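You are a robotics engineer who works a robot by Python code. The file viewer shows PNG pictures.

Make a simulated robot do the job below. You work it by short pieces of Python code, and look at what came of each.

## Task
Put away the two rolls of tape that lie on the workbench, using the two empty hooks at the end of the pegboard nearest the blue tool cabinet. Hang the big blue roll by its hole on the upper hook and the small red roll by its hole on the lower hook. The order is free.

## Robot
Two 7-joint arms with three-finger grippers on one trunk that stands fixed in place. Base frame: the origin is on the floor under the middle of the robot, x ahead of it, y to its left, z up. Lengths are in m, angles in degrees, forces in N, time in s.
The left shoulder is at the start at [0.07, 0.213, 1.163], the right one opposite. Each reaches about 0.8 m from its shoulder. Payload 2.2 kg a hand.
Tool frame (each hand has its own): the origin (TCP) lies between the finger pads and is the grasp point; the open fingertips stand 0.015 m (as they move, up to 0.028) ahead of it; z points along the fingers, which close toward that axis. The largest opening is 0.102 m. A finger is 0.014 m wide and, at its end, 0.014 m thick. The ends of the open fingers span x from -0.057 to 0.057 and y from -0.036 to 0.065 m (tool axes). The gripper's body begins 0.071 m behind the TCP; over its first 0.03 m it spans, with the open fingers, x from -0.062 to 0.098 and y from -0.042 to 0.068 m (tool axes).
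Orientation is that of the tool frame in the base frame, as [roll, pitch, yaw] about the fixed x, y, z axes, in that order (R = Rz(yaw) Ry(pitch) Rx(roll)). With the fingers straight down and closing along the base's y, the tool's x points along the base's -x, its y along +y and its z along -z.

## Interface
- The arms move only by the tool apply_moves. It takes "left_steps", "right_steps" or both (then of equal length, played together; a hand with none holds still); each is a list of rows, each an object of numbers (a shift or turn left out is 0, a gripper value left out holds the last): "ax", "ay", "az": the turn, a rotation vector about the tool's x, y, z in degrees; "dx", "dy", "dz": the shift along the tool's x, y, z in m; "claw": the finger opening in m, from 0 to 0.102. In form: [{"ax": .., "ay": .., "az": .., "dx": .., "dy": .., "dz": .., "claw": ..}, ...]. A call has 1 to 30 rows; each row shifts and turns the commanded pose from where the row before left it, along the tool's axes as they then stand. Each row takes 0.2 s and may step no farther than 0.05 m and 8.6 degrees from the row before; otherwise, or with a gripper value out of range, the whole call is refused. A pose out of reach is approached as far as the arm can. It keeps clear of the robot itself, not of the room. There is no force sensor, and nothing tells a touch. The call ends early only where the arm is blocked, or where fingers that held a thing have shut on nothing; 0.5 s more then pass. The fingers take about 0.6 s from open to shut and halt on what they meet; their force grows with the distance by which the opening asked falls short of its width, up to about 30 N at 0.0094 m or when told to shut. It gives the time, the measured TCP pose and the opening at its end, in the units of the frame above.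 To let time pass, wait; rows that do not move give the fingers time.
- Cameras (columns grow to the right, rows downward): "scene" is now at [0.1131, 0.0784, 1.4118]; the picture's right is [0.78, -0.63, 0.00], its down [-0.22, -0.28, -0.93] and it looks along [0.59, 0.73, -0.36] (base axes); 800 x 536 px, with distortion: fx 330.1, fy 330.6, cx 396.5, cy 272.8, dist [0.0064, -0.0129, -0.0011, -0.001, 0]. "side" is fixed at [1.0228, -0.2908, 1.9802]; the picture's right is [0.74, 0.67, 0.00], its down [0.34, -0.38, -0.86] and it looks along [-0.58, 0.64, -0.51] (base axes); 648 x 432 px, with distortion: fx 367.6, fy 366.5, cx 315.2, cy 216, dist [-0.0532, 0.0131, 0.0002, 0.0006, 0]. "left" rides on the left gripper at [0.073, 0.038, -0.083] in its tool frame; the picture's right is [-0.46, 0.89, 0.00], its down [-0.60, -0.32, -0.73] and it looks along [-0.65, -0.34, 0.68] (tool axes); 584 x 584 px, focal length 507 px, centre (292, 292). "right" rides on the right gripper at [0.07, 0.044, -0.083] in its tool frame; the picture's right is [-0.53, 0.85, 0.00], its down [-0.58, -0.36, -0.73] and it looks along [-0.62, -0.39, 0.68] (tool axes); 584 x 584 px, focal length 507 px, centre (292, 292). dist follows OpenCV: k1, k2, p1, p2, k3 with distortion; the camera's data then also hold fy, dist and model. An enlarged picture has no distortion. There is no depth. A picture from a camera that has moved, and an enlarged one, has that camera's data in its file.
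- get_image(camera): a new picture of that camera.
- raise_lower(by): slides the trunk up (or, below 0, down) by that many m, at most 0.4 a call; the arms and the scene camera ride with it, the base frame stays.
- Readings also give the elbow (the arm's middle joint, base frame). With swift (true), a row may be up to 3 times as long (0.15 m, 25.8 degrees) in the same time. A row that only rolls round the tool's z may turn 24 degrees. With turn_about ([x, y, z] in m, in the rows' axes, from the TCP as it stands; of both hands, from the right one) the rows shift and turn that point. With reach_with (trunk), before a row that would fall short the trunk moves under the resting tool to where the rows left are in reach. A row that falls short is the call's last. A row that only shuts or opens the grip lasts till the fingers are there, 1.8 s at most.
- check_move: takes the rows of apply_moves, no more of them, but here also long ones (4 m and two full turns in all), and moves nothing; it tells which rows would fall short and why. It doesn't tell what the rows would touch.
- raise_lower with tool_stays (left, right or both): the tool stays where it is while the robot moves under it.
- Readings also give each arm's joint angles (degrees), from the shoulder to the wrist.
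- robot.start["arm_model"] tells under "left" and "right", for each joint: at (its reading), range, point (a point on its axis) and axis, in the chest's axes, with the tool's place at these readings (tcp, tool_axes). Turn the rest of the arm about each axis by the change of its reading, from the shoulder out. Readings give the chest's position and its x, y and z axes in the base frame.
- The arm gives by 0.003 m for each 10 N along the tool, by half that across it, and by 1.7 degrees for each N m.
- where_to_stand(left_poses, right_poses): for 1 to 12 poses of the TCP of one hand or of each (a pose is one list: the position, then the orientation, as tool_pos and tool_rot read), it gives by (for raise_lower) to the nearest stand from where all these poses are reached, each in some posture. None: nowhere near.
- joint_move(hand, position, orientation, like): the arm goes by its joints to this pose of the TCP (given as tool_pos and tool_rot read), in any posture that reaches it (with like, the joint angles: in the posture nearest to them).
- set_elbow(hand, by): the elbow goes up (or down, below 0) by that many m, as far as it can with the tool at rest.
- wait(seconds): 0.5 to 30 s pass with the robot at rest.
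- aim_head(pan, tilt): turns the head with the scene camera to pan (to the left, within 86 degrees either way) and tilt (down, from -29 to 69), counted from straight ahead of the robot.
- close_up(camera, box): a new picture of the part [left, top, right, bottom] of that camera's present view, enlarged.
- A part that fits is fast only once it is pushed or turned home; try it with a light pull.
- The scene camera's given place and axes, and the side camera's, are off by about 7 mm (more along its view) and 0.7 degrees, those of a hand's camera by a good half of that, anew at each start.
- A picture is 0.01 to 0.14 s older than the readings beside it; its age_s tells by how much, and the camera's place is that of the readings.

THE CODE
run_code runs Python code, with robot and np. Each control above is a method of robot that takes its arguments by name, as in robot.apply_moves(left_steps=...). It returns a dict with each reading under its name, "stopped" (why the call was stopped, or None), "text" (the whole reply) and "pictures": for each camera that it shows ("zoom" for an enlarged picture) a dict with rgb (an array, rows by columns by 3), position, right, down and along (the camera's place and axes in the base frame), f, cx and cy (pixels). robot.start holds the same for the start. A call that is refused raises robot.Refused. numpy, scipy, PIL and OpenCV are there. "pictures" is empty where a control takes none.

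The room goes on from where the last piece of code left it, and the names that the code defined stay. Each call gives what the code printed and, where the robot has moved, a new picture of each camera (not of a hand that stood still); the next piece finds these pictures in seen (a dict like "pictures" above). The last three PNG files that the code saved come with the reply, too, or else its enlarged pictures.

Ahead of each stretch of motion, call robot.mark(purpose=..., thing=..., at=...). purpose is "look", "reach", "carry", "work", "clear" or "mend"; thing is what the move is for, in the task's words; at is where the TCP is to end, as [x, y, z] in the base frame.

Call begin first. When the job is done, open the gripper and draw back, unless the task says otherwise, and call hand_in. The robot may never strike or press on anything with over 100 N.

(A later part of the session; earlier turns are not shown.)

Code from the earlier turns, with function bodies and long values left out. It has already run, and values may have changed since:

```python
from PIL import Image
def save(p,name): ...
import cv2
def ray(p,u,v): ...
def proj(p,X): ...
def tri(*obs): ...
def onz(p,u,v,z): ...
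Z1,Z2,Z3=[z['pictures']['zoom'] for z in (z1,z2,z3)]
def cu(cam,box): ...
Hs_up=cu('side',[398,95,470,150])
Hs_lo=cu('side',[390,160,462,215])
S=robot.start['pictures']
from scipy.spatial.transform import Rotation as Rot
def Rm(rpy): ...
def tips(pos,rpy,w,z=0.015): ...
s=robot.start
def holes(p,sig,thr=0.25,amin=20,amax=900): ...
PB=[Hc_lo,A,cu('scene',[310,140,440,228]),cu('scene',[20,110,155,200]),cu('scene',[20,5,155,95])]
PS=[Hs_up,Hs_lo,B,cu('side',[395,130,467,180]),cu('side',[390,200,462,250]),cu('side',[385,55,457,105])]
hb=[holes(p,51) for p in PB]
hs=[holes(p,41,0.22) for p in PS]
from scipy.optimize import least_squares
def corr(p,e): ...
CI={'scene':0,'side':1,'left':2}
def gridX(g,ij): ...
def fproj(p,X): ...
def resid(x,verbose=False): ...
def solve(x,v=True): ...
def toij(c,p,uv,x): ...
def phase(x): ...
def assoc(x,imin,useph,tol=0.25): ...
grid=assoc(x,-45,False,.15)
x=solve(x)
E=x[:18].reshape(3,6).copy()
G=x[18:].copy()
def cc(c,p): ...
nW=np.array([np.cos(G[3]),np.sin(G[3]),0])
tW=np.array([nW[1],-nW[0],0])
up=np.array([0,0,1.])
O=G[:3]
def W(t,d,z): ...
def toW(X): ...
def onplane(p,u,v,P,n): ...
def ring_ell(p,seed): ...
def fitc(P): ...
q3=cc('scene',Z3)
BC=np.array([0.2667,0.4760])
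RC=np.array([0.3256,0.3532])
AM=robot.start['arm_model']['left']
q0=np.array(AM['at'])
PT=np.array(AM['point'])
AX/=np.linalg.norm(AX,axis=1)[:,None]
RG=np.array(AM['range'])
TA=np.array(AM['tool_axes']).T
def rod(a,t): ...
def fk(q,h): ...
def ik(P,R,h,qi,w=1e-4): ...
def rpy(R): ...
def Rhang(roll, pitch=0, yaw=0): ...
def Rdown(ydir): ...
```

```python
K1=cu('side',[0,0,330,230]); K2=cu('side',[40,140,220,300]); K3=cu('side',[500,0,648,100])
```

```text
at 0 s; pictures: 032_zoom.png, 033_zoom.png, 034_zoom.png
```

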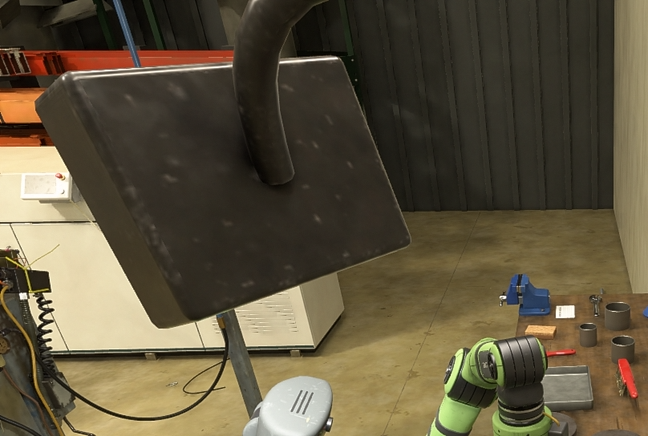

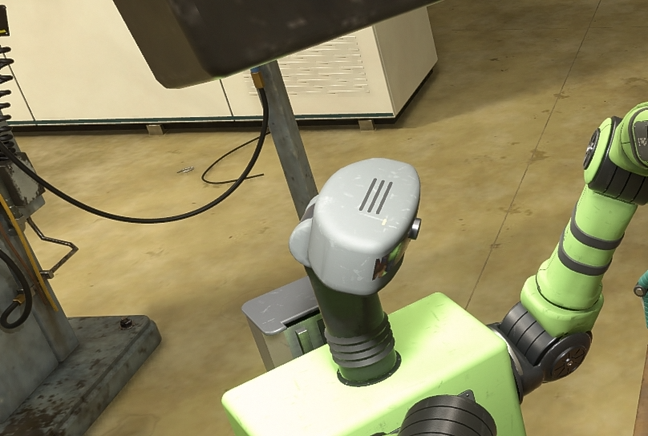

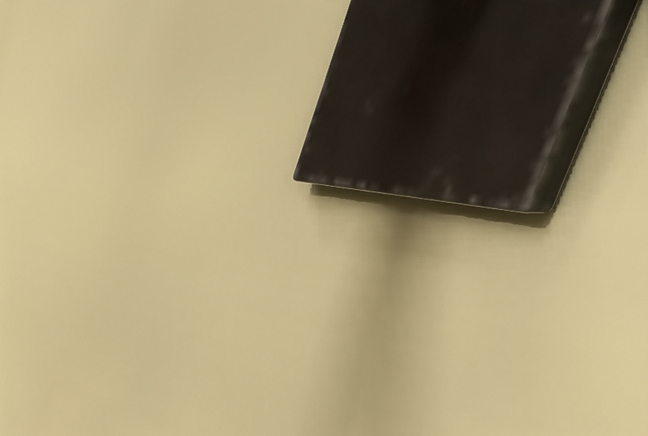

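```python
from scipy.spatial.transform import Slerp
from scipy.interpolate import CubicSpline, BSpline
def dense(wps,blend=0.0,n=400):
    # wps: list of (P,R); corners rounded by quadratic Bezier of radius blend
    Ps=np.array([w[0] for w in wps],float); Rs=Rot.from_matrix([w[1] for w in wps])
    L=np.array([max(np.linalg.norm(Ps[i+1]-Ps[i]),(Rs[i].inv()*Rs[i+1]).magnitude()*0.33,1e-6) for i in range(len(Ps)-1)])
    sk=np.r_[0,np.cumsum(L)]; ss=np.linspace(0,sk[-1],n)
    lin=lambda s_: np.stack([np.interp(s_,sk,Ps[:,k]) for k in range(3)],-1)
    P=lin(ss)
    for i in range(1,len(Ps)-1):
        b=min(blend,L[i-1]*(.5 if i>1 else .9),L[i]*(.5 if i<len(Ps)-2 else .9))
        if b<=0: continue
        m=abs(ss-sk[i])<b; u=((ss[m]-sk[i]+b)/(2*b))[:,None]
        P[m]=(1-u)**2*lin(sk[i]-b)+2*u*(1-u)*Ps[i]+u**2*lin(sk[i]+b)
    return P,Slerp(sk,Rs)(np.clip(ss,0,sk[-1]))
def plan(wps,step=0.04,ang=7.5,blend=0.06,ease=True):
    P,R=dense(wps,blend)
    c=np.r_[0,np.cumsum(np.maximum(np.linalg.norm(np.diff(P,axis=0),axis=1)/step,np.degrees((R[:-1].inv()*R[1:]).magnitude())/ang))]
    n=max(1,int(np.ceil(c[-1]+(1 if ease and c[-1]>2 else 0)))); w=np.ones(n)
    if ease and c[-1]>2: w[0]=w[-1]=.5
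    cs=np.r_[0,np.cumsum(w)]/w.sum()*c[-1]; idx=np.interp(cs,c,np.arange(len(c)))
    Pq=np.stack([np.interp(idx,np.arange(len(c)),P[:,k]) for k in range(3)],1); Rq=Slerp(np.arange(len(c)),R)(np.clip(idx,0,len(c)-1)).as_matrix()
    return list(zip(Pq,Rq))
def rows(path,claw=None):
    out=[]
    for i in range(1,len(path)):
        (p0,r0),(p1,r1)=path[i-1],path[i]; d=r0.T@(p1-p0); a=Rot.from_matrix(r0.T@r1).as_rotvec(degrees=True)
        r=dict(dx=d[0],dy=d[1],dz=d[2],ax=a[0],ay=a[1],az=a[2]); r={k:float(v) for k,v in r.items()}
        if claw is not None: r['claw']=float(claw)
        out.append(r)
    return out
def simq(path,q,h):
    qs=[];es=[]
    for P,R in path:
        q,e=ik(P,R,h,q);qs.append(q);es.append(e)
    return np.array(qs),max(es)
st=robot.start
def cur(): return np.array(st['left_tool_pos']),Rm(st['left_tool_rot'])
np.set_printoptions(precision=4,suppress=True,linewidth=160)
for yd in (20,45,70,90):
    R=Rdown(yd); Pg=np.r_[BC,0.9325]-R[:,1]*0.051
    pa=plan([cur(),(Pg+up*.13,R),(Pg,R)])
    qs,e=simq(pa,q0,1.1638); print(yd,len(pa),qs[-1].round(),round(e,4),fk(qs[-1],1.1638)[2][3])
    print(robot.check_move(left_steps=rows(pa))['text'])
    pb=plan([(Pg+up*.22,R),(W(0,.16,1.61),Rhang(0)),(W(0,.04,1.57),Rhang(0))])
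    q2,e=simq(pb,qs[-1],1.3838); print('  hang',len(pb),q2[::4].round(),q2[-1].round(),round(e,4),fk(q2[-1],1.3838)[2][3])
```

```text
20 16 [ 128.   85. -146.  143. -107.  101. -171.] 0.147 [0.119  0.5122 1.1714]
left hand would fall short: row 7, 8, 9, 10, 11 (row 7: joint 6, 7 at its end (1 is at the shoulder); short by 0.039 m and 6.0 degrees; another posture of the arm reaches the last pose; with reach_with the robot looks for a place from which the rows are in reach)
  hang 19 [[ 128.   85. -146.  143. -107.  101. -171.]
 [ 156.   84. -146.  143. -106.  114. -171.]
 [ 165.   77. -146.  134. -123.  112. -171.]
 [ 162.   72. -146.  111. -151.   90. -171.]
 [ 151.   64. -146.   73. -163.   49. -171.]] [ 141.   61. -146.   56. -163.   31. -171.] 0.1427 [0.19   0.4688 1.4941]
45 16 [ -11.  146.  -51.  142. -112.   11. -171.] 0.0867 [0.1314 0.4005 1.3941]
left hand would fall short: row 8, 9, 10, 11, 12 (row 8: joint 1, 6 at its end (1 is at the shoulder); short by 0.04 m and 4.0 degrees; another posture of the arm reaches the last pose; with reach_with the robot looks for a place from which the rows are in reach)
  hang 19 [[ -11.  146.  -51.  142. -112.   11. -171.]
 [  15.  146.  -43.  143. -110.   36. -171.]
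 [  22.  146.  -34.  131. -117.   42. -171.]
 [  16.  146.  -26.  111. -127.   35. -171.]
 [  -7.  137.  -13.   77. -141.   27. -167.]] [ -24.  134.   -5.   58. -137.   20. -171.] 0.045 [0.1797 0.4321 1.5624]
70 16 [  42.  116.  -60.  137.  -90.   67. -171.] 0.0477 [0.0082 0.4957 1.2545]
left hand would fall short: row 8, 9, 10, 11, 12 (row 8: joint 1, 6 at its end (1 is at the shoulder); short by 0.014 m and 1.0 degrees; another posture of the arm reaches the last pose; with reach_with the robot looks for a place from which the rows are in reach)
  hang 19 [[  42.  116.  -60.  137.  -90.   67. -171.]
 [  21.  136.  -33.  136.  -90.   55. -171.]
 [  19.  146.  -26.  126. -103.   48. -171.]
 [  14.  146.  -23.  109. -122.   40. -171.]
 [  -7.  135.  -11.   77. -140.   28. -170.]] [ -24.  134.   -5.   58. -137.   20. -171.] 0.0161 [0.1798 0.432  1.5625]
90 15 [  89.  109.  -93.  132.  -93.   87. -157.] 0.0294 [0.     0.5081 1.1631]
left hand would fall short: row 8, 9, 10, 11 (row 8: joint 1, 6 at its end (1 is at the shoulder); short by 0.013 m and 0.0 degrees; another posture of the arm reaches the last pose; with reach_with the robot looks for a place from which the rows are in reach)
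  hang 19 [[  89.  109.  -93.  132.  -93.   87. -157.]
 [  93.  101.  -75.  130. -102.  104. -164.]
 [  21.  132.  -17.  122. -102.   67. -171.]
 [  12.  146.  -20.  107. -119.   43. -171.]
 [  -7.  136.  -12.   77. -141.   28. -168.]] [ -24.  134.   -5.   58. -137.   20. -171.] 0.0003 [0.1798 0.4321 1.5624]
at 0 s; pictures: scene, side
```

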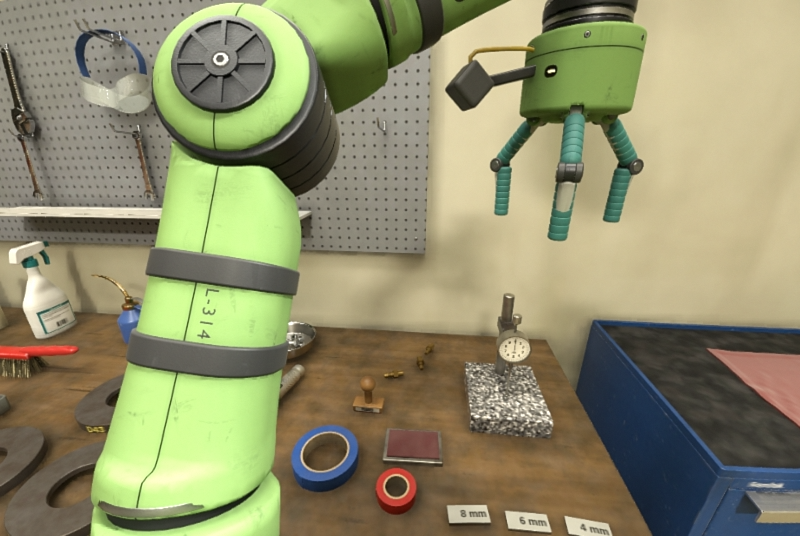

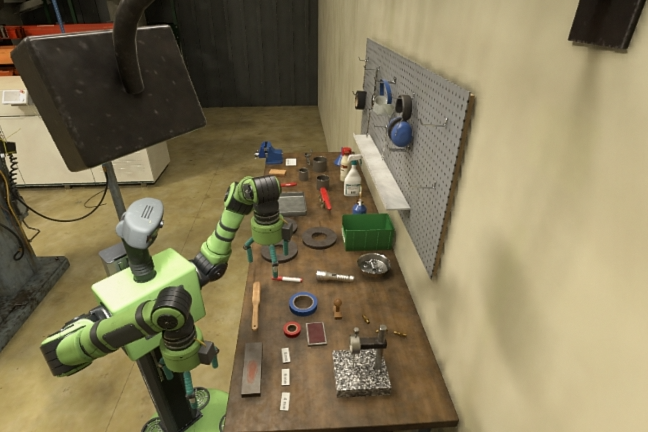

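```python
def wrap(a): return (a+180)%360-180
def jac(q,h):
    p,R,pts,axs=fk(q,h); return p,R,pts,np.r_[np.cross(axs,p-pts).T,axs.T*0.2],axs
def elbow_target(P,R,h,sw):
    Sh=PT[1]+[0,0,h]; Wr=P-R[:,2]*0.2135; u=Wr-Sh; D=np.linalg.norm(u); u/=D
    a=(0.303**2-0.2799**2+D*D)/(2*D); r=np.sqrt(max(0.303**2-a*a,0))
    e1=-up+u*u[2]; e1/=np.linalg.norm(e1); e2=np.cross(up,u); e2/=np.linalg.norm(e2)
    return Sh+a*u+r*(np.cos(np.radians(sw))*e1+np.sin(np.radians(sw))*e2)  # sw 0 down, 90 left, 180 up
def iks(P,R,h,sw,qi):
    Et=elbow_target(P,R,h,sw); q=np.array(qi,float)
    for it in range(60):
        p,r,pts,J,axs=jac(q,h); Je=np.zeros((3,7)); Je[:,:3]=np.cross(axs[:3],pts[3]-pts[:3]).T
        e=np.r_[P-p,0.2*Rot.from_matrix(R@r.T).as_rotvec(),0.3*(Et-pts[3])]; Jf=np.r_[J,0.3*Je]
        dq=np.linalg.solve(Jf.T@Jf+1e-6*np.eye(7),Jf.T@e); m=np.abs(dq).max()
        q+=np.degrees(dq*min(1,0.4/max(m,1e-9)))
        if m<1e-4: break
    return wrap(q),np.linalg.norm(e[:6]),pts[3]
def marg(q): return np.minimum(q-RG[:,0],RG[:,1]-q).min()
def flip(q): return wrap(np.r_[q[:4],q[4]+180,-q[5],q[6]+180])
def show(P,R,h,sws=range(0,181,30)):
    q=np.array([60,40,-30,90,-60,60,-100.])
    for sw in sws:
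        q,e,el=iks(P,R,h,sw,q); 
        if q[5]<0: q=flip(q)
        print('  ',sw,q.round(),round(e,4),el.round(2),round(marg(q)),round(marg(flip(q))))
for h in (1.164,1.28,1.39):
    R=Rdown(90); print('blue grasp',h); show(np.r_[BC,0.9325]-R[:,1]*0.051,R,h)
print('blue hang'); show(W(0,.04,1.57),Rhang(0),1.39)
print('blue pre'); show(W(0,.15,1.61),Rhang(0),1.39)
print('red grasp'); show(np.r_[RC,.93],Rdown(90),1.39)
print('red hang'); show(W(0,.05,1.44),Rhang(0),1.39)
print('red pre'); show(W(0,.15,1.46),Rhang(0),1.39)
print('start'); show(*cur(),1.1638)
```

```text
blue grasp 1.164
   0 [ 17.  18.  44. 132. 180. 157. 133.] 0.0 [0.17 0.32 0.9 ] -42 -42
   30 [  -2.   38.   39.  132. -125.  142. -177.] 0.0 [0.08 0.41 0.94] -27 -27
   60 [ -29.   58.   45.  132. -105.  117. -161.] 0.0 [0.02 0.48 1.03] -2 -2
   90 [ -85.   71.   82.  132.  -93.   89. -157.] 0.0 [-0.    0.51  1.15] -19 -19
   120 [-152.   62.  130.  132.  -83.   61. -158.] 0.0 [0.03 0.49 1.28] -86 -86
   150 [ 178.   43.  141.  132.  -65.   33. -169.] 0.0 [0.1  0.43 1.37] -8 -8
   180 [157.  23. 138. 132.  -0.  16. 133.] 0.0 [0.19 0.35 1.41] 9 -16
blue grasp 1.28
   0 [  4.   5.  47. 125. 180. 131. 133.] 0.0 [0.11 0.26 0.98] -16 -16
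   30 [ -13.   24.   36.  125. -147.  123.  166.] 0.0 [0.03 0.35 1.01] -8 -8
   60 [ -30.   46.   30.  125. -126.  104. -172.] 0.0 [-0.01  0.44  1.09] 0 11
   90 [ -55.   68.   35.  125. -113.   80. -159.] 0.0 [0.  0.5 1.2] 11 11
   120 [-149.   79.  112.  125. -105.   54. -149.] 0.0 [0.06 0.51 1.31] -83 -83
   150 [ 154.   60.  150.  125.  -99.   27. -141.] 0.0 [0.15 0.48 1.4 ] -3 -3
   180 [135.  37. 149. 125. 180.   1. -47.] 0.0 [0.25 0.41 1.42] -16 -2
blue grasp 1.39
   0 [ -2.  -2.  47. 111. 180. 108. 133.] 0.0 [0.08 0.22 1.09] -16 7
   30 [ -17.   17.   30.  111. -157.  103.  159.] 0.0 [0.01 0.31 1.11] 7 12
   60 [ -27.   38.   17.  111. -139.   89. -180.] 0.0 [-0.01  0.41  1.17] -8 26
   90 [ -34.   62.    3.  111. -126.   70. -162.] 0.0 [0.02 0.48 1.26] 10 32
   120 [  -7.   85.  -41.  111. -118.   48. -147.] 0.0 [0.09 0.51 1.34] 25 33
   150 [ 112.   69. -178.  111. -118.   26. -128.] 0.0 [0.18 0.5  1.4 ] -31 -31
   180 [108.  46. 167. 111. 180.   8. -47.] 0.0 [0.27 0.43 1.43] -20 -20
blue hang
   0 [  78.   44.    9.   59. -180.   51.   90.] 0.0 [0.28 0.43 1.37] -16 57
   30 [  80.   58.  -20.   59. -167.   49.  110.] 0.0 [0.24 0.47 1.39] -3 57
   60 [ 102.   69.  -66.   59. -155.   44.  130.] 0.0 [0.2  0.49 1.43] 9 57
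   90 [ 140.   67. -128.   59. -145.   36.  150.] 0.0 [0.17 0.48 1.48] 19 19
   120 [ 156.   55. -168.   59. -139.   26.  174.] 0.0 [0.17 0.46 1.54] -21 -21
   150 [ 155.   41.  166.   59. -144.   17. -153.] 0.0 [0.19 0.42 1.58] -19 -19
   180 [148.  28. 143.  59. 179.  11. -89.] 0.0 [0.23 0.37 1.6 ] -15 4
blue pre
   0 [  71.   43.   14.   91. -180.   77.   90.] 0.0 [0.28 0.43 1.35] -16 38
   30 [  69.   64.   -7.   91. -165.   74.  113.] 0.0 [0.21 0.48 1.37] -1 41
   60 [ 112.   81.  -70.   91. -152.   66.  134.] 0.0 [0.14 0.51 1.43] 12 49
   90 [-174.   69. -165.   91. -143.   54.  156.] 0.0 [0.09 0.49 1.51] -108 -108
   120 [-172.   49.  171.   91. -138.   40.  179.] 0.0 [0.07 0.44 1.59] -106 -106
   150 [ 180.   29.  154.   91. -146.   25. -148.] 0.0 [0.1  0.37 1.65] -10 -10
   180 [167.  12. 136.  91. 180.  18. -90.] 0.0 [0.15 0.3  1.67] -16 3
red grasp
   0 [ -2.  -1.  29. 110. 180. 107. 151.] 0.0 [0.09 0.22 1.09] -16 8
   30 [ -10.   21.   11.  110. -157.  102.  177.] 0.0 [0.05 0.33 1.11] -5 13
   60 [ -11.   45.   -7.  110. -139.   89. -162.] 0.0 [0.06 0.42 1.17] 10 26
   90 [   5.   66.  -39.  110. -126.   70. -144.] 0.0 [0.1  0.48 1.26] 28 34
   120 [  72.   71. -122.  110. -117.   48. -129.] 0.0 [0.18 0.49 1.34] 25 25
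   150 [ 101.   52. -166.  110. -117.   25. -110.] 0.0 [0.26 0.45 1.4 ] -19 -19
   180 [103.  28. 174. 110. 180.   8. -29.] 0.0 [0.33 0.36 1.42] -27 -27
red hang
   0 [  50.   38.   27.   76. -180.   45.   90.] 0.0 [0.26 0.41 1.26] -16 61
   30 [  43.   54.    8.   76. -176.   44.  117.] 0.0 [0.21 0.46 1.28] -12 68
   60 [  47.   72.  -20.   76. -172.   43.  144.] 0.0001 [0.16 0.5  1.34] -8 68
   90 [ 118.   80. -115.   76. -171.   40.  173.] 0.0 [0.14 0.51 1.42] -7 32
   120 [ 154.   65. -173.   76. -172.   37. -157.] 0.0 [0.15 0.49 1.49] -26 -26
   150 [ 151.   48.  165.   76. -175.   34. -124.] 0.0 [0.19 0.44 1.55] -18 -18
   180 [142.  32. 146.  76. 180.  34. -90.] 0.0 [0.24 0.39 1.57] -16 1
red pre
   0 [  40.   33.   33.  105. -180.   66.   90.] 0.0 [0.25 0.39 1.22] -16 39
   30 [  26.   53.   23.  105. -174.   64.  117.] 0.0 [0.17 0.46 1.25] -10 39
   60 [   5.   75.   22.  105. -170.   61.  145.] 0.0 [0.1  0.51 1.32] -6 39
   90 [  40.   99.  -33.  105. -168.   56.  173.] 0.0 [0.07 0.51 1.43] -4 39
   120 [   8.  120.  -21.  105. -169.   51. -157.] 0.0 [0.08 0.48 1.53] -5 27
   150 [  -7.  141.  -29.  105. -173.   47. -124.] 0.0 [0.12 0.42 1.61] -9 6
   180 [-22. 159. -41. 105. 180.  45. -90.] 0.0 [0.19 0.34 1.64] -16 -12
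start
   0 [ 112.    0.   -0.   61. -179.  173. -179.] 0.0 [0.34 0.21 1.3 ] -58 -58
   30 [ 115.   14.  -27.   61. -100.  161. -124.] 0.0 [0.33 0.27 1.31] -46 -46
   60 [ 125.   25.  -57.   61.  -75.  146. -126.] 0.0 [0.29 0.32 1.34] -31 -31
   90 [ 141.   29.  -90.   61.  -57.  131. -135.] 0.0 [0.24 0.34 1.38] -16 -16
   120 [ 157.   25. -124.   61.  -39.  120. -148.] 0.0 [0.2  0.32 1.42] -5 -5
   150 [ 167.   14. -153.   61.  -20.  112. -164.] 0.0 [0.16 0.27 1.45] -6 -6
   180 [ 170.    0.  180.   61.    0.  109. -180.] 0.0 [0.15 0.21 1.46] -33 -33
at 0 s; pictures: none, as the robot has not moved
```

```python
for h in (1.344,1.364,1.39):
    print('=====',h)
    R=Rdown(120); print('blue grasp'); show(np.r_[BC,0.9325]-R[:,1]*0.051,R,h,(45,60,75,90,105))
    print('blue above'); show(np.r_[BC,1.05]-R[:,1]*0.051,R,h,(45,60,75,90,105))
    R=Rhang(-80,-3); print('blue hang'); show(W(0,.045,1.635)-R[:,1]*0.051,R,h,(45,60,75,90,105))
    print('blue pre'); show(W(0,.13,1.66)-R[:,1]*0.051,R,h,(45,60,75,90,105))
    R=Rhang(-80,-8); print('red hang'); show(W(0,.06,1.44),R,h,(45,60,75,90,105))
    print('red pre'); show(W(0,.14,1.465),R,h,(45,60,75,90,105))
```

```text
===== 1.344
blue grasp
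   45 [ -18.   33.   23.  113. -142.  104. -156.] 0.0 [0.02 0.39 1.1 ] 11 11
   60 [ -23.   44.   18.  113. -133.   95. -146.] 0.0 [0.01 0.43 1.14] 20 20
   75 [ -28.   56.   13.  113. -125.   85. -138.] 0.0 [0.02 0.47 1.19] 30 30
   90 [ -33.   68.    8.  113. -119.   74. -131.] 0.0 [0.03 0.49 1.24] 31 31
   105 [ -36.   80.    2.  113. -113.   63. -125.] 0.0 [0.06 0.51 1.28] 30 30
blue above
   45 [ -13.   43.   31.  124. -127.  121. -145.] 0.0 [0.04 0.43 1.13] -6 -6
   60 [ -23.   54.   31.  124. -117.  110. -137.] 0.0 [0.03 0.47 1.18] 5 5
   75 [ -37.   65.   35.  124. -109.   97. -132.] 0.0 [0.02 0.49 1.24] 18 18
   90 [ -61.   74.   50.  124. -103.   84. -128.] 0.0 [0.03 0.51 1.3 ] 5 5
   105 [-115.   79.   94.  124.  -98.   71. -125.] 0.0 [0.04 0.51 1.36] -49 -49
blue hang
   45 [ 121.   44.  -63.   26. -153.   45. -171.] 0.0 [0.26 0.41 1.47] 1 24
   60 [ 125.   45.  -81.   26. -142.   44. -166.] 0.0 [0.26 0.41 1.48] 6 24
   75 [ 129.   45.  -99.   26. -130.   41. -163.] 0.0 [0.25 0.41 1.49] 9 24
   90 [ 134.   44. -117.   26. -118.   38. -160.] 0.0 [0.25 0.41 1.5 ] 12 24
   105 [ 137.   42. -134.   26. -105.   35. -158.] 0.0 [0.25 0.4  1.5 ] 13 13
blue pre
   45 [ 116.   57.  -58.   64. -157.   71. -162.] 0.0 [0.23 0.45 1.44] 7 44
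   60 [ 130.   60.  -82.   64. -147.   67. -155.] 0.0 [0.2  0.46 1.46] 17 40
   75 [ 145.   59. -108.   64. -138.   62. -147.] 0.0 [0.18 0.46 1.48] 25 25
   90 [ 157.   55. -131.   64. -129.   56. -141.] 0.0 [0.16 0.45 1.51] 13 13
   105 [ 165.   49. -150.   64. -120.   49. -135.] 0.0 [0.15 0.43 1.54] -3 -3
red hang
   45 [  61.   67.  -18.   73. -161.   56. -158.] 0.0 [0.19 0.49 1.31] 3 59
   60 [  74.   74.  -42.   73. -155.   53. -148.] 0.0 [0.17 0.5  1.34] 9 62
   75 [ 108.   78.  -87.   73. -150.   48. -137.] 0.0 [0.15 0.5  1.37] 14 60
   90 [ 143.   75. -134.   73. -146.   43. -126.] 0.0 [0.14 0.5  1.41] 13 13
   105 [ 158.   68. -160.   73. -143.   38. -114.] 0.0 [0.14 0.49 1.45] -13 -13
red pre
   45 [  45.   71.    1.   96. -159.   72. -155.] 0.0 [0.16 0.5  1.29] 5 43
   60 [  51.   82.  -15.   96. -153.   68. -144.] 0.0 [0.13 0.51 1.33] 11 47
   75 [ 166.   86. -141.   96. -149.   62. -133.] 0.0 [0.1  0.51 1.38] 4 4
   90 [-169.   76. -176.   96. -145.   56. -122.] 0.0 [0.08 0.5  1.42] -103 -103
   105 [-170.   65.  174.   96. -142.   49. -110.] 0.0 [0.08 0.49 1.47] -104 -104
===== 1.364
blue grasp
   45 [ -18.   32.   22.  110. -144.  101. -157.] 0.0 [0.02 0.38 1.12] 14 14
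   60 [ -23.   43.   16.  110. -135.   92. -147.] 0.0 [0.01 0.42 1.15] 23 23
   75 [ -27.   55.    9.  110. -127.   83. -139.] 0.0 [0.02 0.46 1.2 ] 32 32
   90 [ -29.   66.    2.  110. -121.   72. -132.] 0.0 [0.04 0.49 1.24] 34 34
   105 [ -27.   78.   -9.  110. -115.   61. -125.] 0.0 [0.07 0.51 1.29] 34 34
blue above
   45 [ -15.   41.   30.  123. -130.  119. -147.] 0.0 [0.04 0.42 1.15] -4 -4
   60 [ -24.   52.   29.  123. -120.  108. -139.] 0.0 [0.02 0.46 1.19] 7 7
   75 [ -35.   63.   30.  123. -113.   95. -133.] 0.0 [0.02 0.49 1.25] 20 20
   90 [ -55.   73.   41.  123. -106.   83. -128.] 0.0 [0.03 0.51 1.31] 11 11
   105 [-105.   80.   82.  123. -101.   69. -125.] 0.0 [0.05 0.52 1.37] -39 -39
blue hang
   45 [ 115.   49.  -59.   37. -157.   49. -166.] 0.0 [0.26 0.43 1.47] 6 35
   60 [ 121.   51.  -79.   37. -146.   47. -161.] 0.0 [0.25 0.43 1.48] 11 35
   75 [ 128.   51.  -99.   37. -136.   44. -155.] 0.0 [0.24 0.43 1.49] 17 35
   90 [ 135.   50. -118.   37. -125.   40. -150.] 0.0 [0.23 0.43 1.51] 22 29
   105 [ 141.   47. -136.   37. -114.   36. -146.] 0.0 [0.23 0.42 1.52] 11 11
blue pre
   45 [ 110.   60.  -53.   69. -158.   72. -161.] 0.0 [0.23 0.46 1.44] 6 43
   60 [ 126.   63.  -80.   69. -149.   68. -152.] 0.0 [0.2  0.47 1.46] 15 44
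   75 [ 144.   62. -108.   69. -140.   62. -144.] 0.0 [0.17 0.47 1.49] 24 26
   90 [ 158.   58. -133.   69. -132.   56. -137.] 0.0 [0.15 0.46 1.52] 12 12
   105 [ 167.   52. -153.   69. -124.   49. -130.] 0.0 [0.14 0.44 1.55] -6 -6
red hang
   45 [  55.   66.  -12.   75. -162.   55. -157.] 0.0 [0.19 0.49 1.31] 2 60
   60 [  65.   74.  -34.   75. -157.   52. -146.] 0.0 [0.17 0.5  1.34] 7 63
   75 [  98.   79.  -78.   75. -153.   48. -135.] 0.0 [0.15 0.5  1.38] 11 67
   90 [ 140.   77. -132.   75. -150.   43. -123.] 0.0 [0.14 0.5  1.42] 14 15
   105 [ 157.   70. -161.   75. -147.   38. -111.] 0.0 [0.14 0.49 1.46] -14 -14
red pre
   45 [  37.   70.    7.   98. -161.   71. -154.] 0.0 [0.15 0.5  1.3 ] 3 44
   60 [  35.   81.   -2.   98. -156.   67. -143.] 0.0 [0.12 0.51 1.34] 8 46
   75 [ -10.   92.   33.   98. -151.   62. -131.] 0.0 [0.1  0.51 1.39] 13 46
   90 [  14.  103.   -1.   98. -148.   56. -119.] 0.0 [0.08 0.51 1.43] 16 44
   105 [  11.  113.   -9.   98. -146.   49. -107.] 0.0 [0.08 0.49 1.48] 18 34
===== 1.39
blue grasp
   45 [ -18.   30.   20.  106. -146.   96. -159.] 0.0 [0.02 0.37 1.14] 13 19
   60 [ -22.   41.   13.  106. -137.   89. -149.] 0.0 [0.01 0.42 1.17] 23 26
   75 [ -24.   53.    5.  106. -129.   80. -140.] 0.0 [0.02 0.46 1.21] 32 35
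   90 [ -25.   64.   -4.  106. -123.   70. -133.] 0.0 [0.04 0.48 1.26] 38 38
   105 [ -17.   76.  -21.  106. -117.   59. -126.] 0.0 [0.07 0.5  1.3 ] 38 38
blue above
   45 [ -16.   38.   28.  121. -134.  115. -150.] 0.0 [0.03 0.41 1.16] 0 0
   60 [ -24.   50.   26.  121. -124.  105. -141.] 0.0 [0.02 0.45 1.21] 10 10
   75 [ -33.   61.   25.  121. -116.   93. -134.] 0.0 [0.02 0.48 1.26] 22 22
   90 [ -48.   72.   31.  121. -110.   80. -129.] 0.0 [0.03 0.5  1.32] 18 18
   105 [ -89.   81.   62.  121. -105.   68. -125.] 0.0 [0.05 0.52 1.38] -23 -23
blue hang
   45 [ 107.   54.  -54.   46. -159.   51. -163.] 0.0 [0.25 0.44 1.46] 5 44
   60 [ 116.   56.  -75.   46. -150.   49. -156.] 0.0 [0.24 0.45 1.48] 14 44
   75 [ 126.   56.  -97.   46. -141.   45. -149.] 0.0 [0.23 0.45 1.5 ] 23 44
   90 [ 135.   55. -119.   46. -132.   41. -143.] 0.0 [0.22 0.44 1.52] 28 28
   105 [ 143.   51. -139.   46. -123.   36. -137.] 0.0 [0.21 0.44 1.54] 8 8
blue pre
   45 [ 102.   62.  -47.   75. -160.   72. -159.] 0.0 [0.22 0.47 1.44] 4 43
   60 [ 120.   66.  -76.   75. -151.   68. -150.] 0.0 [0.19 0.48 1.47] 13 47
   75 [ 142.   66. -108.   75. -143.   63. -141.] 0.0 [0.17 0.48 1.5 ] 21 28
   90 [ 159.   61. -135.   75. -135.   57. -133.] 0.0 [0.15 0.47 1.53] 11 11
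   105 [ 168.   54. -155.   75. -128.   50. -125.] 0.0 [0.13 0.45 1.57] -8 -8
red hang
   45 [  47.   65.   -6.   77. -165.   54. -156.] 0.0 [0.18 0.49 1.32] -1 61
   60 [  54.   74.  -25.   77. -160.   51. -144.] 0.0 [0.16 0.5  1.35] 4 64
   75 [  82.   80.  -65.   77. -157.   47. -132.] 0.0 [0.15 0.51 1.39] 7 67
   90 [ 134.   79. -128.   77. -154.   43. -119.] 0.0 [0.14 0.51 1.43] 10 19
   105 [ 155.   72. -160.   77. -153.   39. -106.] 0.0 [0.14 0.5  1.47] -13 -13
red pre
   45 [  29.   67.   13.  100. -163.   70. -153.] 0.0 [0.15 0.49 1.31] 1 44
   60 [  22.   78.    9.  100. -159.   66. -141.] 0.0 [0.12 0.51 1.35] 5 44
   75 [ -31.   89.   52.  100. -155.   61. -129.] 0.0 [0.09 0.52 1.4 ] 9 35
   90 [-160.   80.  171.  100. -152.   56. -116.] 0.0 [0.08 0.51 1.45] -94 -94
   105 [-168.   69.  168.  100. -151.   50. -103.] 0.0 [0.08 0.5  1.5 ] -102 -102
at 0 s; pictures: none, as the robot has not moved
```

```python
h=1.384
def qflip(P,R,h,sw):
    q,e,el=iks(P,R,h,sw,[0,40,10,100,40,-80,-30.]); 
    return flip(q) if q[5]>0 else q
qa,_=simq([(cur()[0]-up*dz,cur()[1]) for dz in np.linspace(0,.22,12)],q0,1.1638); print(qa[-1].round())
for nm,qs_ in (('ride',q0),('stay',qa[-1])):
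  for yd in (30,45,70):
    for sw in (60,75):
        R=Rdown(yd); Pp=np.r_[BC,1.02]-R[:,1]*0.051; qb=qflip(Pp,R,h,sw)
        tr=np.array([fk(qs_+(qb-qs_)*u,h)[0] for u in np.linspace(0,1,11)]); d=tr[-1]-tr[0]; d/=np.linalg.norm(d)
        print(nm,yd,sw,qb.round(),np.linalg.norm(np.cross(tr-tr[0],d),axis=1).max().round(3),tr[:,2].min().round(3))
        if yd==45 and sw==60: print(tr.round(2).tolist())
print('gauge',tri((cc('scene',S['scene']),509,295),(cc('side',S['side']),382,329)))
```

```text
[ 159.   37. -144.  109.  -42.   78. -139.]
ride 30 60 [ -38.   38.   39.  125.   51. -102.  -63.] 0.347 1.02
ride 30 75 [-49.  48.  39. 125.  58. -91. -55.] 0.343 1.011
ride 45 60 [ -37.   39.   36.  126.   51. -102.  -45.] 0.343 1.02
[[0.4, 0.21, 1.58], [0.46, 0.08, 1.49], [0.46, -0.04, 1.46], [0.47, -0.1, 1.49], [0.53, -0.08, 1.51], [0.61, 0.0, 1.48], [0.66, 0.11, 1.37], [0.64, 0.22, 1.23], [0.54, 0.32, 1.1], [0.4, 0.39, 1.02], [0.23, 0.44, 1.02]]
ride 45 75 [-47.  50.  36. 126.  58. -91. -37.] 0.34 1.014
ride 70 60 [ -33.   42.   31.  125.   51. -102.  -16.] 0.339 1.02
ride 70 75 [-43.  53.  31. 125.  58. -91.  -8.] 0.336 1.019
stay 30 60 [ -38.   38.   39.  125.   51. -102.  -63.] 0.249 1.02
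stay 30 75 [-49.  48.  39. 125.  58. -91. -55.] 0.238 1.02
stay 45 60 [ -37.   39.   36.  126.   51. -102.  -45.] 0.251 1.02
[[0.4, 0.21, 1.36], [0.4, 0.07, 1.33], [0.37, -0.05, 1.36], [0.38, -0.1, 1.42], [0.44, -0.09, 1.47], [0.52, -0.02, 1.46], [0.59, 0.09, 1.38], [0.59, 0.2, 1.26], [0.52, 0.3, 1.13], [0.39, 0.38, 1.04], [0.23, 0.44, 1.02]]
stay 45 75 [-47.  50.  36. 126.  58. -91. -37.] 0.239 1.02
stay 70 60 [ -33.   42.   31.  125.   51. -102.  -16.] 0.248 1.02
stay 70 75 [-43.  53.  31. 125.  58. -91.  -8.] 0.235 1.02
gauge (array([0.6624, 0.4051, 1.1278]), [0.0034, 0.0034])
at 0 s; pictures: none, as the robot has not moved
```

```python
robot.mark(purpose='reach',thing='big blue roll of tape',at=[float(v) for v in st['left_tool_pos']])
st=robot.raise_lower(by=0.225,tool_stays='both'); print(st['text'])
```

```text
time: 3.9
left_tool_pos: [0.404, 0.2137, 1.3594]
left_tool_rot: [-179.9, 0.1, -180.0]
left_width: 0.0999
left_joint angles: [160.2, 35.0, -146.7, 109.7, -41.2, 75.6, -140.5]
left_elbow: [0.1811, 0.3748, 1.6207]
right_tool_pos: [0.4937, -0.104, 1.2619]
right_tool_rot: [180.0, 0.0, 180.0]
right_width: 0.0995
right_joint angles: [109.6, 28.9, -101.3, 91.6, -72.9, 88.1, -119.3]
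right_elbow: [0.3335, -0.3338, 1.4762]
trunk travel left (down, up): [-0.926, 0.014]
chest position: [-0.0002, 0.0001, 1.3881]
chest axes: [[1.0, 0.0, 0.0], [0.0, 1.0, 0.0], [0.0, 0.0, 1.0]]
head pan, tilt: [51.2, 20.9]
at 4 s; pictures: scene, side
```

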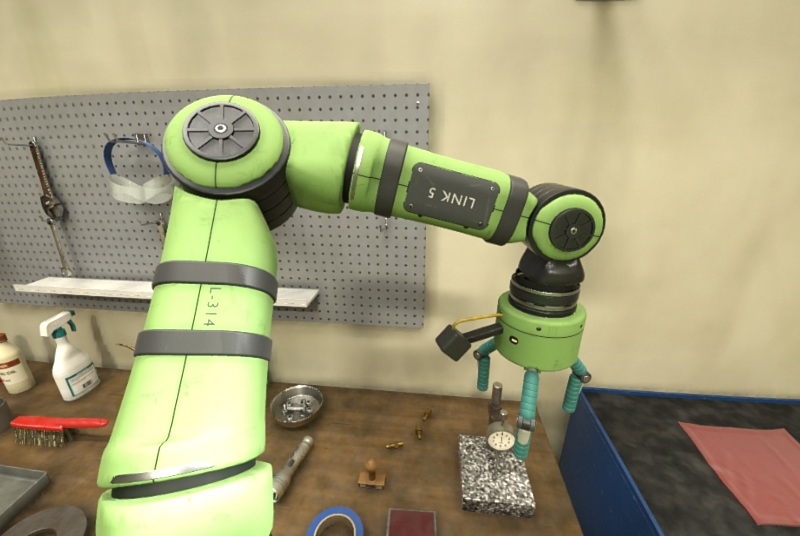

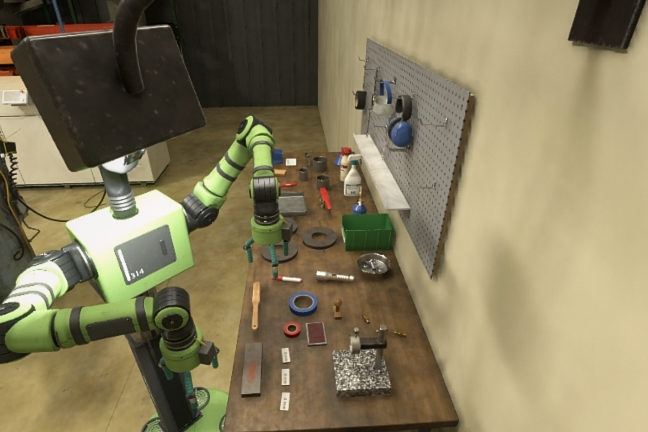

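```python
h=1.388
def chk(wps):
    return robot.check_move(left_steps=rows([cur()]+wps))['text']
def blue_seq(yd,roll,pitch):
    R=Rdown(yd); Pg=np.r_[BC,0.9325]-R[:,1]*0.051; Rh=Rhang(roll,pitch); o=Rh[:,1]*0.051
    return [(Pg+up*.1,R),(Pg,R),(Pg+up*.08,R),(W(0,.13,1.66)-o,Rh),(W(0,.05,1.655)-o,Rh),(W(0,.05,1.617)-o,Rh),(W(0,.16,1.617)-o,Rh)]
def red_seq(yd,roll,pitch):
    R=Rdown(yd); Pg=np.r_[RC,0.93]; Rh=Rhang(roll,pitch)
    return [(Pg+up*.1,R),(Pg,R),(Pg+up*.08,R),(W(0,.15,1.47),Rh),(W(0,.065,1.46),Rh),(W(0,.065,1.44),Rh),(W(0,.17,1.45),Rh)]
for yd,roll,pitch in [(90,0,-3),(90,-45,-3),(110,-70,-3),(120,-85,-3)]:
    print('blue',yd,roll,pitch,chk(blue_seq(yd,roll,pitch)))
for yd,roll,pitch in [(108,0,-3),(108,-60,-3),(108,-60,-15),(108,-120,-3),(108,-120,-15)]:
    print('red',yd,roll,pitch,chk(red_seq(yd,roll,pitch)))
```

```text
blue 90 0 -3 every row is in reach
blue 90 -45 -3 every row is in reach
blue 110 -70 -3 every row is in reach
blue 120 -85 -3 every row is in reach
red 108 0 -3 every row is in reach
red 108 -60 -3 left hand would fall short: row 7 (row 7: joint 3, 5 at its end (1 is at the shoulder); short by 0.046 m and 0.0 degrees; another posture of the arm reaches the last pose; with reach_with the robot looks for a place from which the rows are in reach)
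red 108 -60 -15 every row is in reach
red 108 -120 -3 left hand would fall short: row 7 (row 7: joint 3, 5 at its end (1 is at the shoulder); short by 0.046 m and 0.0 degrees; another posture of the arm reaches the last pose; with reach_with the robot looks for a place from which the rows are in reach)
red 108 -120 -15 every row is in reach
at 4 s; pictures: scene, side
```

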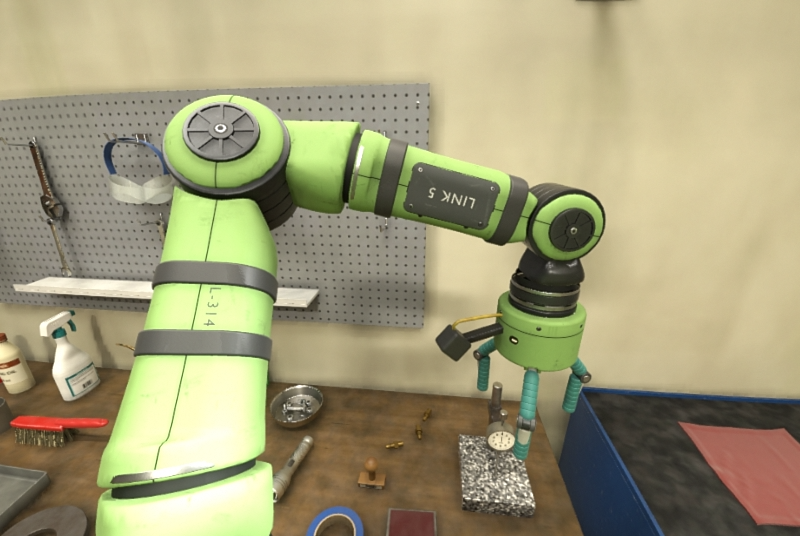

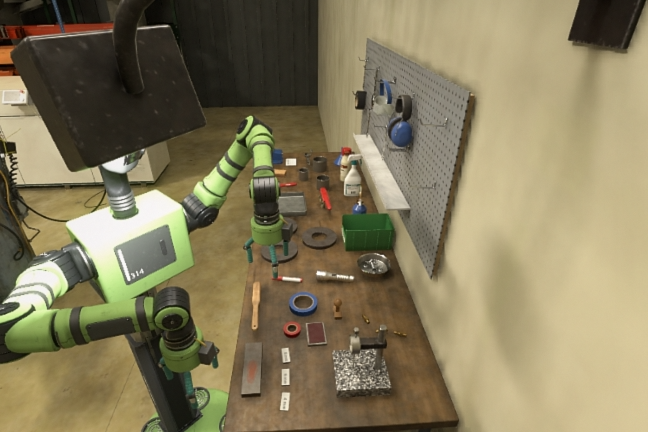

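```python
for b in [(90,-45,-3),(90,0,-3),(105,-60,-3)]:
    for r_ in [(108,0,-3),(108,-60,-3),(108,-60,-12),(108,-60,-20)]:
        print(b,r_,chk(blue_seq(*b)+red_seq(*r_)))
R=Rdown(90); Pg=np.r_[BC,0.9325]-R[:,1]*0.051
pa=plan([cur(),(Pg+up*.13,R),(Pg+up*.04,R)],step=.045)
print(len(pa),robot.check_move(left_steps=rows(pa+blue_seq(90,-45,-3)[1:]))['text'])
```

```text
(90, -45, -3) (108, 0, -3) left hand would fall short: row 11, 14 (row 11: joint 7 at its end (1 is at the shoulder); short by 0.186 m and 34.0 degrees; another posture of the arm reaches the last pose; with reach_with the robot looks for a place from which the rows are in reach)
(90, -45, -3) (108, -60, -3) left hand would fall short: row 14 (row 14: joint 3, 5 at its end (1 is at the shoulder); short by 0.046 m and 1.0 degrees; another posture of the arm reaches the last pose; with reach_with the robot looks for a place from which the rows are in reach)
(90, -45, -3) (108, -60, -12) every row is in reach
(90, -45, -3) (108, -60, -20) every row is in reach
(90, 0, -3) (108, 0, -3) left hand would fall short: row 9, 14 (row 9: joint 1 at its end (1 is at the shoulder); short by 0.036 m and 0.0 degrees; another posture of the arm reaches the last pose; with reach_with the robot looks for a place from which the rows are in reach)
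(90, 0, -3) (108, -60, -3) left hand would fall short: row 9 (row 9: joint 1 at its end (1 is at the shoulder); short by 0.036 m and 0.0 degrees; another posture of the arm reaches the last pose; with reach_with the robot looks for a place from which the rows are in reach)
(90, 0, -3) (108, -60, -12) left hand would fall short: row 9 (row 9: joint 1 at its end (1 is at the shoulder); short by 0.036 m and 0.0 degrees; another posture of the arm reaches the last pose; with reach_with the robot looks for a place from which the rows are in reach)
(90, 0, -3) (108, -60, -20) left hand would fall short: row 9 (row 9: joint 1 at its end (1 is at the shoulder); short by 0.036 m and 0.0 degrees; another posture of the arm reaches the last pose; with reach_with the robot looks for a place from which the rows are in reach)
(105, -60, -3) (108, 0, -3) left hand would fall short: row 11, 14 (row 11: joint 7 at its end (1 is at the shoulder); short by 0.187 m and 34.0 degrees; another posture of the arm reaches the last pose; with reach_with the robot looks for a place from which the rows are in reach)
(105, -60, -3) (108, -60, -3) left hand would fall short: row 14 (row 14: joint 3, 5 at its end (1 is at the shoulder); short by 0.045 m and 1.0 degrees; another posture of the arm reaches the last pose; with reach_with the robot looks for a place from which the rows are in reach)
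(105, -60, -3) (108, -60, -12) every row is in reach
(105, -60, -3) (108, -60, -20) every row is in reach
13 every row is in reach
at 4 s; pictures: scene, side
```

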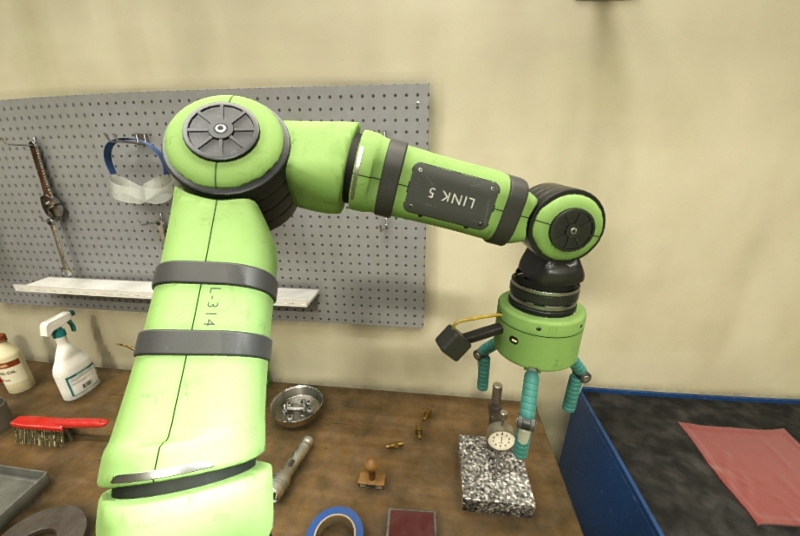

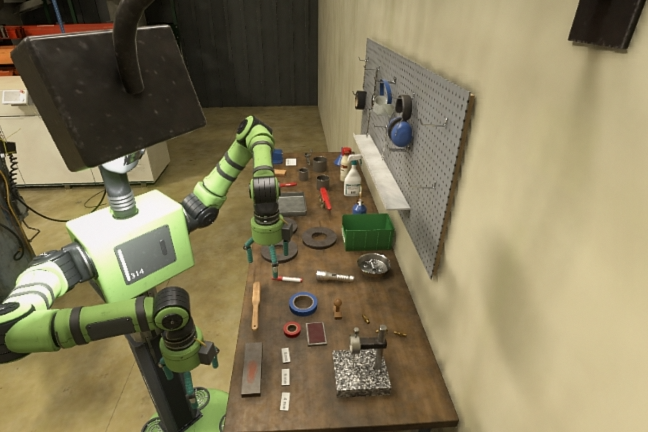

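```python
def L(v): return [float(a) for a in v]
def brief(r): print({k:r[k] for k in ('stopped','time','left_tool_pos','left_tool_rot','left_width','left_joint angles','left_elbow','chest position')})
robot.mark(purpose='reach',thing='big blue roll of tape',at=L(Pg))
st=robot.apply_moves(left_steps=rows(pa,claw=0.055)); brief(st)
def circ(C,n,r,k=72):
    n=np.array(n,float);a=np.cross(n,[1,0.1,0.2]);a/=np.linalg.norm(a);b=np.cross(n,a);t=np.linspace(0,2*np.pi,k,endpoint=False)
    return np.array(C)+r*(np.outer(np.cos(t),a)+np.outer(np.sin(t),b))
def overlay(c,p,sets,name):
    im=np.ascontiguousarray(np.asarray(p['rgb']).astype(np.uint8)).copy()
    for X in sets:
        for u,v in fproj(cc(c,p),X):
            if abs(u)<5000 and abs(v)<5000: cv2.circle(im,(int(round(u)),int(round(v))),1,(255,255,0),-1)
    Image.fromarray(im).save(name)
def gi(c): return robot.get_image(camera=c)['pictures'][c]
bl=[circ([*BC,.926],up,.056),circ([*BC,.926],up,.0381)]
L1=gi('left'); overlay('left',L1,bl,'a.png')
S1=cu('side',[260,265,350,330]); overlay('side',S1,bl+[tips(st['left_tool_pos'],st['left_tool_rot'],st['left_width'],.027)],'b.png')
U1=cu('scene',[320,95,450,185]); U2=cu('scene',[320,180,450,270]); 
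overlay('scene',U1,[np.array([W(0,.0822,1.6709),W(0,.0736,1.6538),W(0,.0053,1.6497),W(0,0,1.6695)])],'c.png')
```

```text
{'stopped': None, 'time': 6.8, 'left_tool_pos': [0.2665, 0.4252, 0.9748], 'left_tool_rot': [-180.0, 0.0, -180.0], 'left_width': 0.0532, 'left_joint angles': [81.6, 92.9, -126.1, 117.2, -113.8, 51.2, -147.3], 'left_elbow': [0.0781, 0.515, 1.3709], 'chest position': [-0.0003, 0.0007, 1.39]}
at 7 s; pictures: scene, left, side, a.png, b.png, c.png
```

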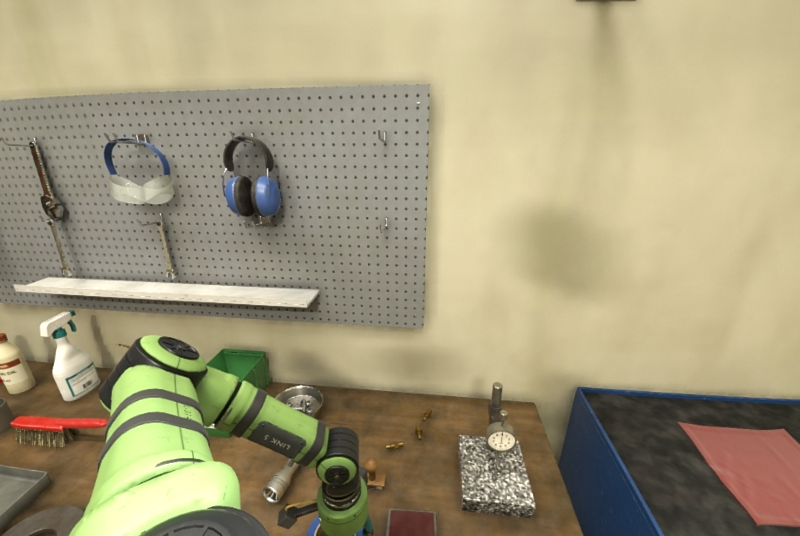

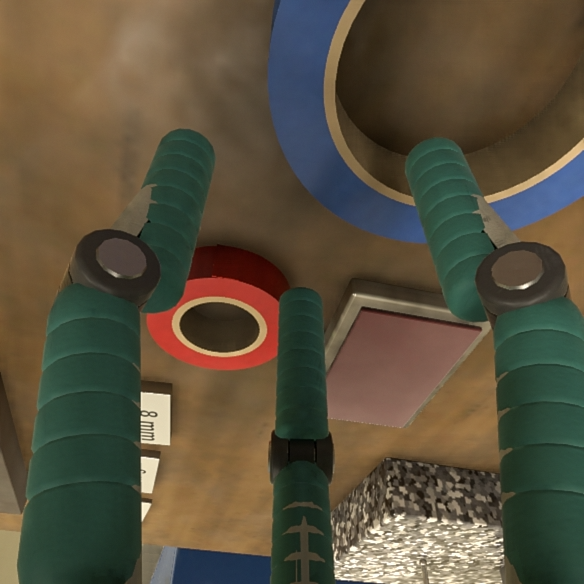

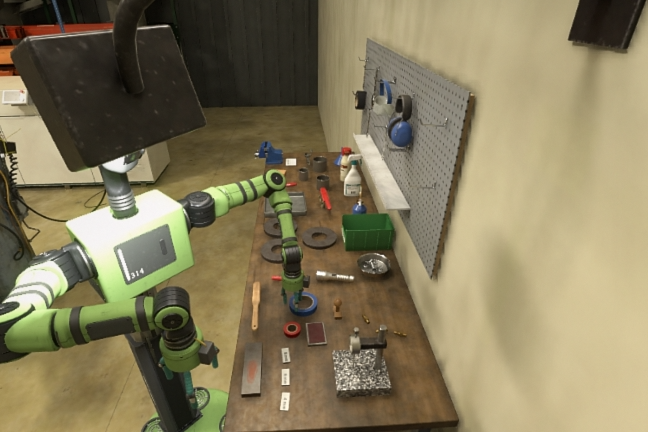

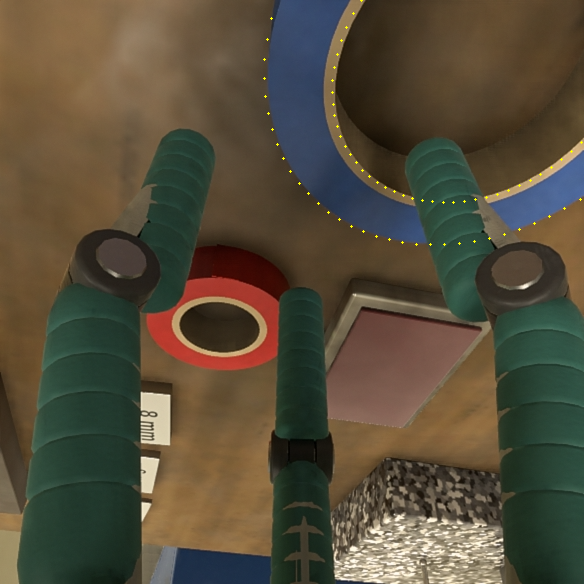

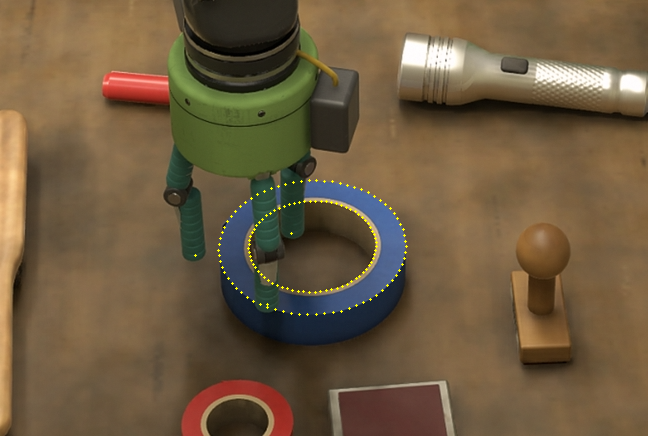

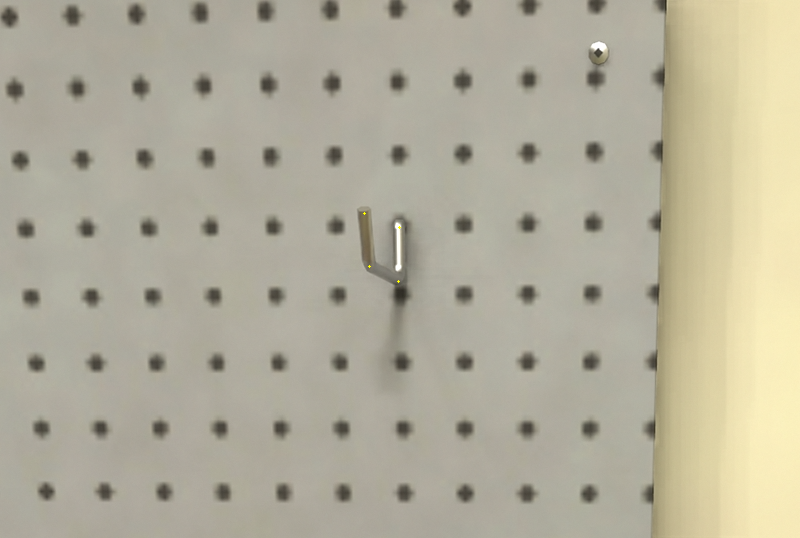

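```python
r=robot.get_image(camera='left'); print(r['text'], L1['position'])
robot.mark(purpose='reach',thing='big blue roll of tape',at=L(Pg))
st=robot.apply_moves(left_steps=[dict(dz=.018,dy=.0005),dict(dz=.014),dict(dz=.008),dict(claw=0.0)]); brief(st)
S1=cu('side',[260,265,350,330]); overlay('side',S1,bl,'b.png')
```

```text
taken [0.1946 0.463  1.0582]
{'stopped': None, 'time': 8.5, 'left_tool_pos': [0.265, 0.4252, 0.9331], 'left_tool_rot': [-180.0, 0.0, 179.9], 'left_width': 0.0194, 'left_joint angles': [76.3, 86.0, -129.3, 111.0, -116.8, 42.4, -142.7], 'left_elbow': [0.1055, 0.5128, 1.363], 'chest position': [0.0002, 0.0008, 1.3899]}
at 9 s; pictures: scene, left, side, b.png
```

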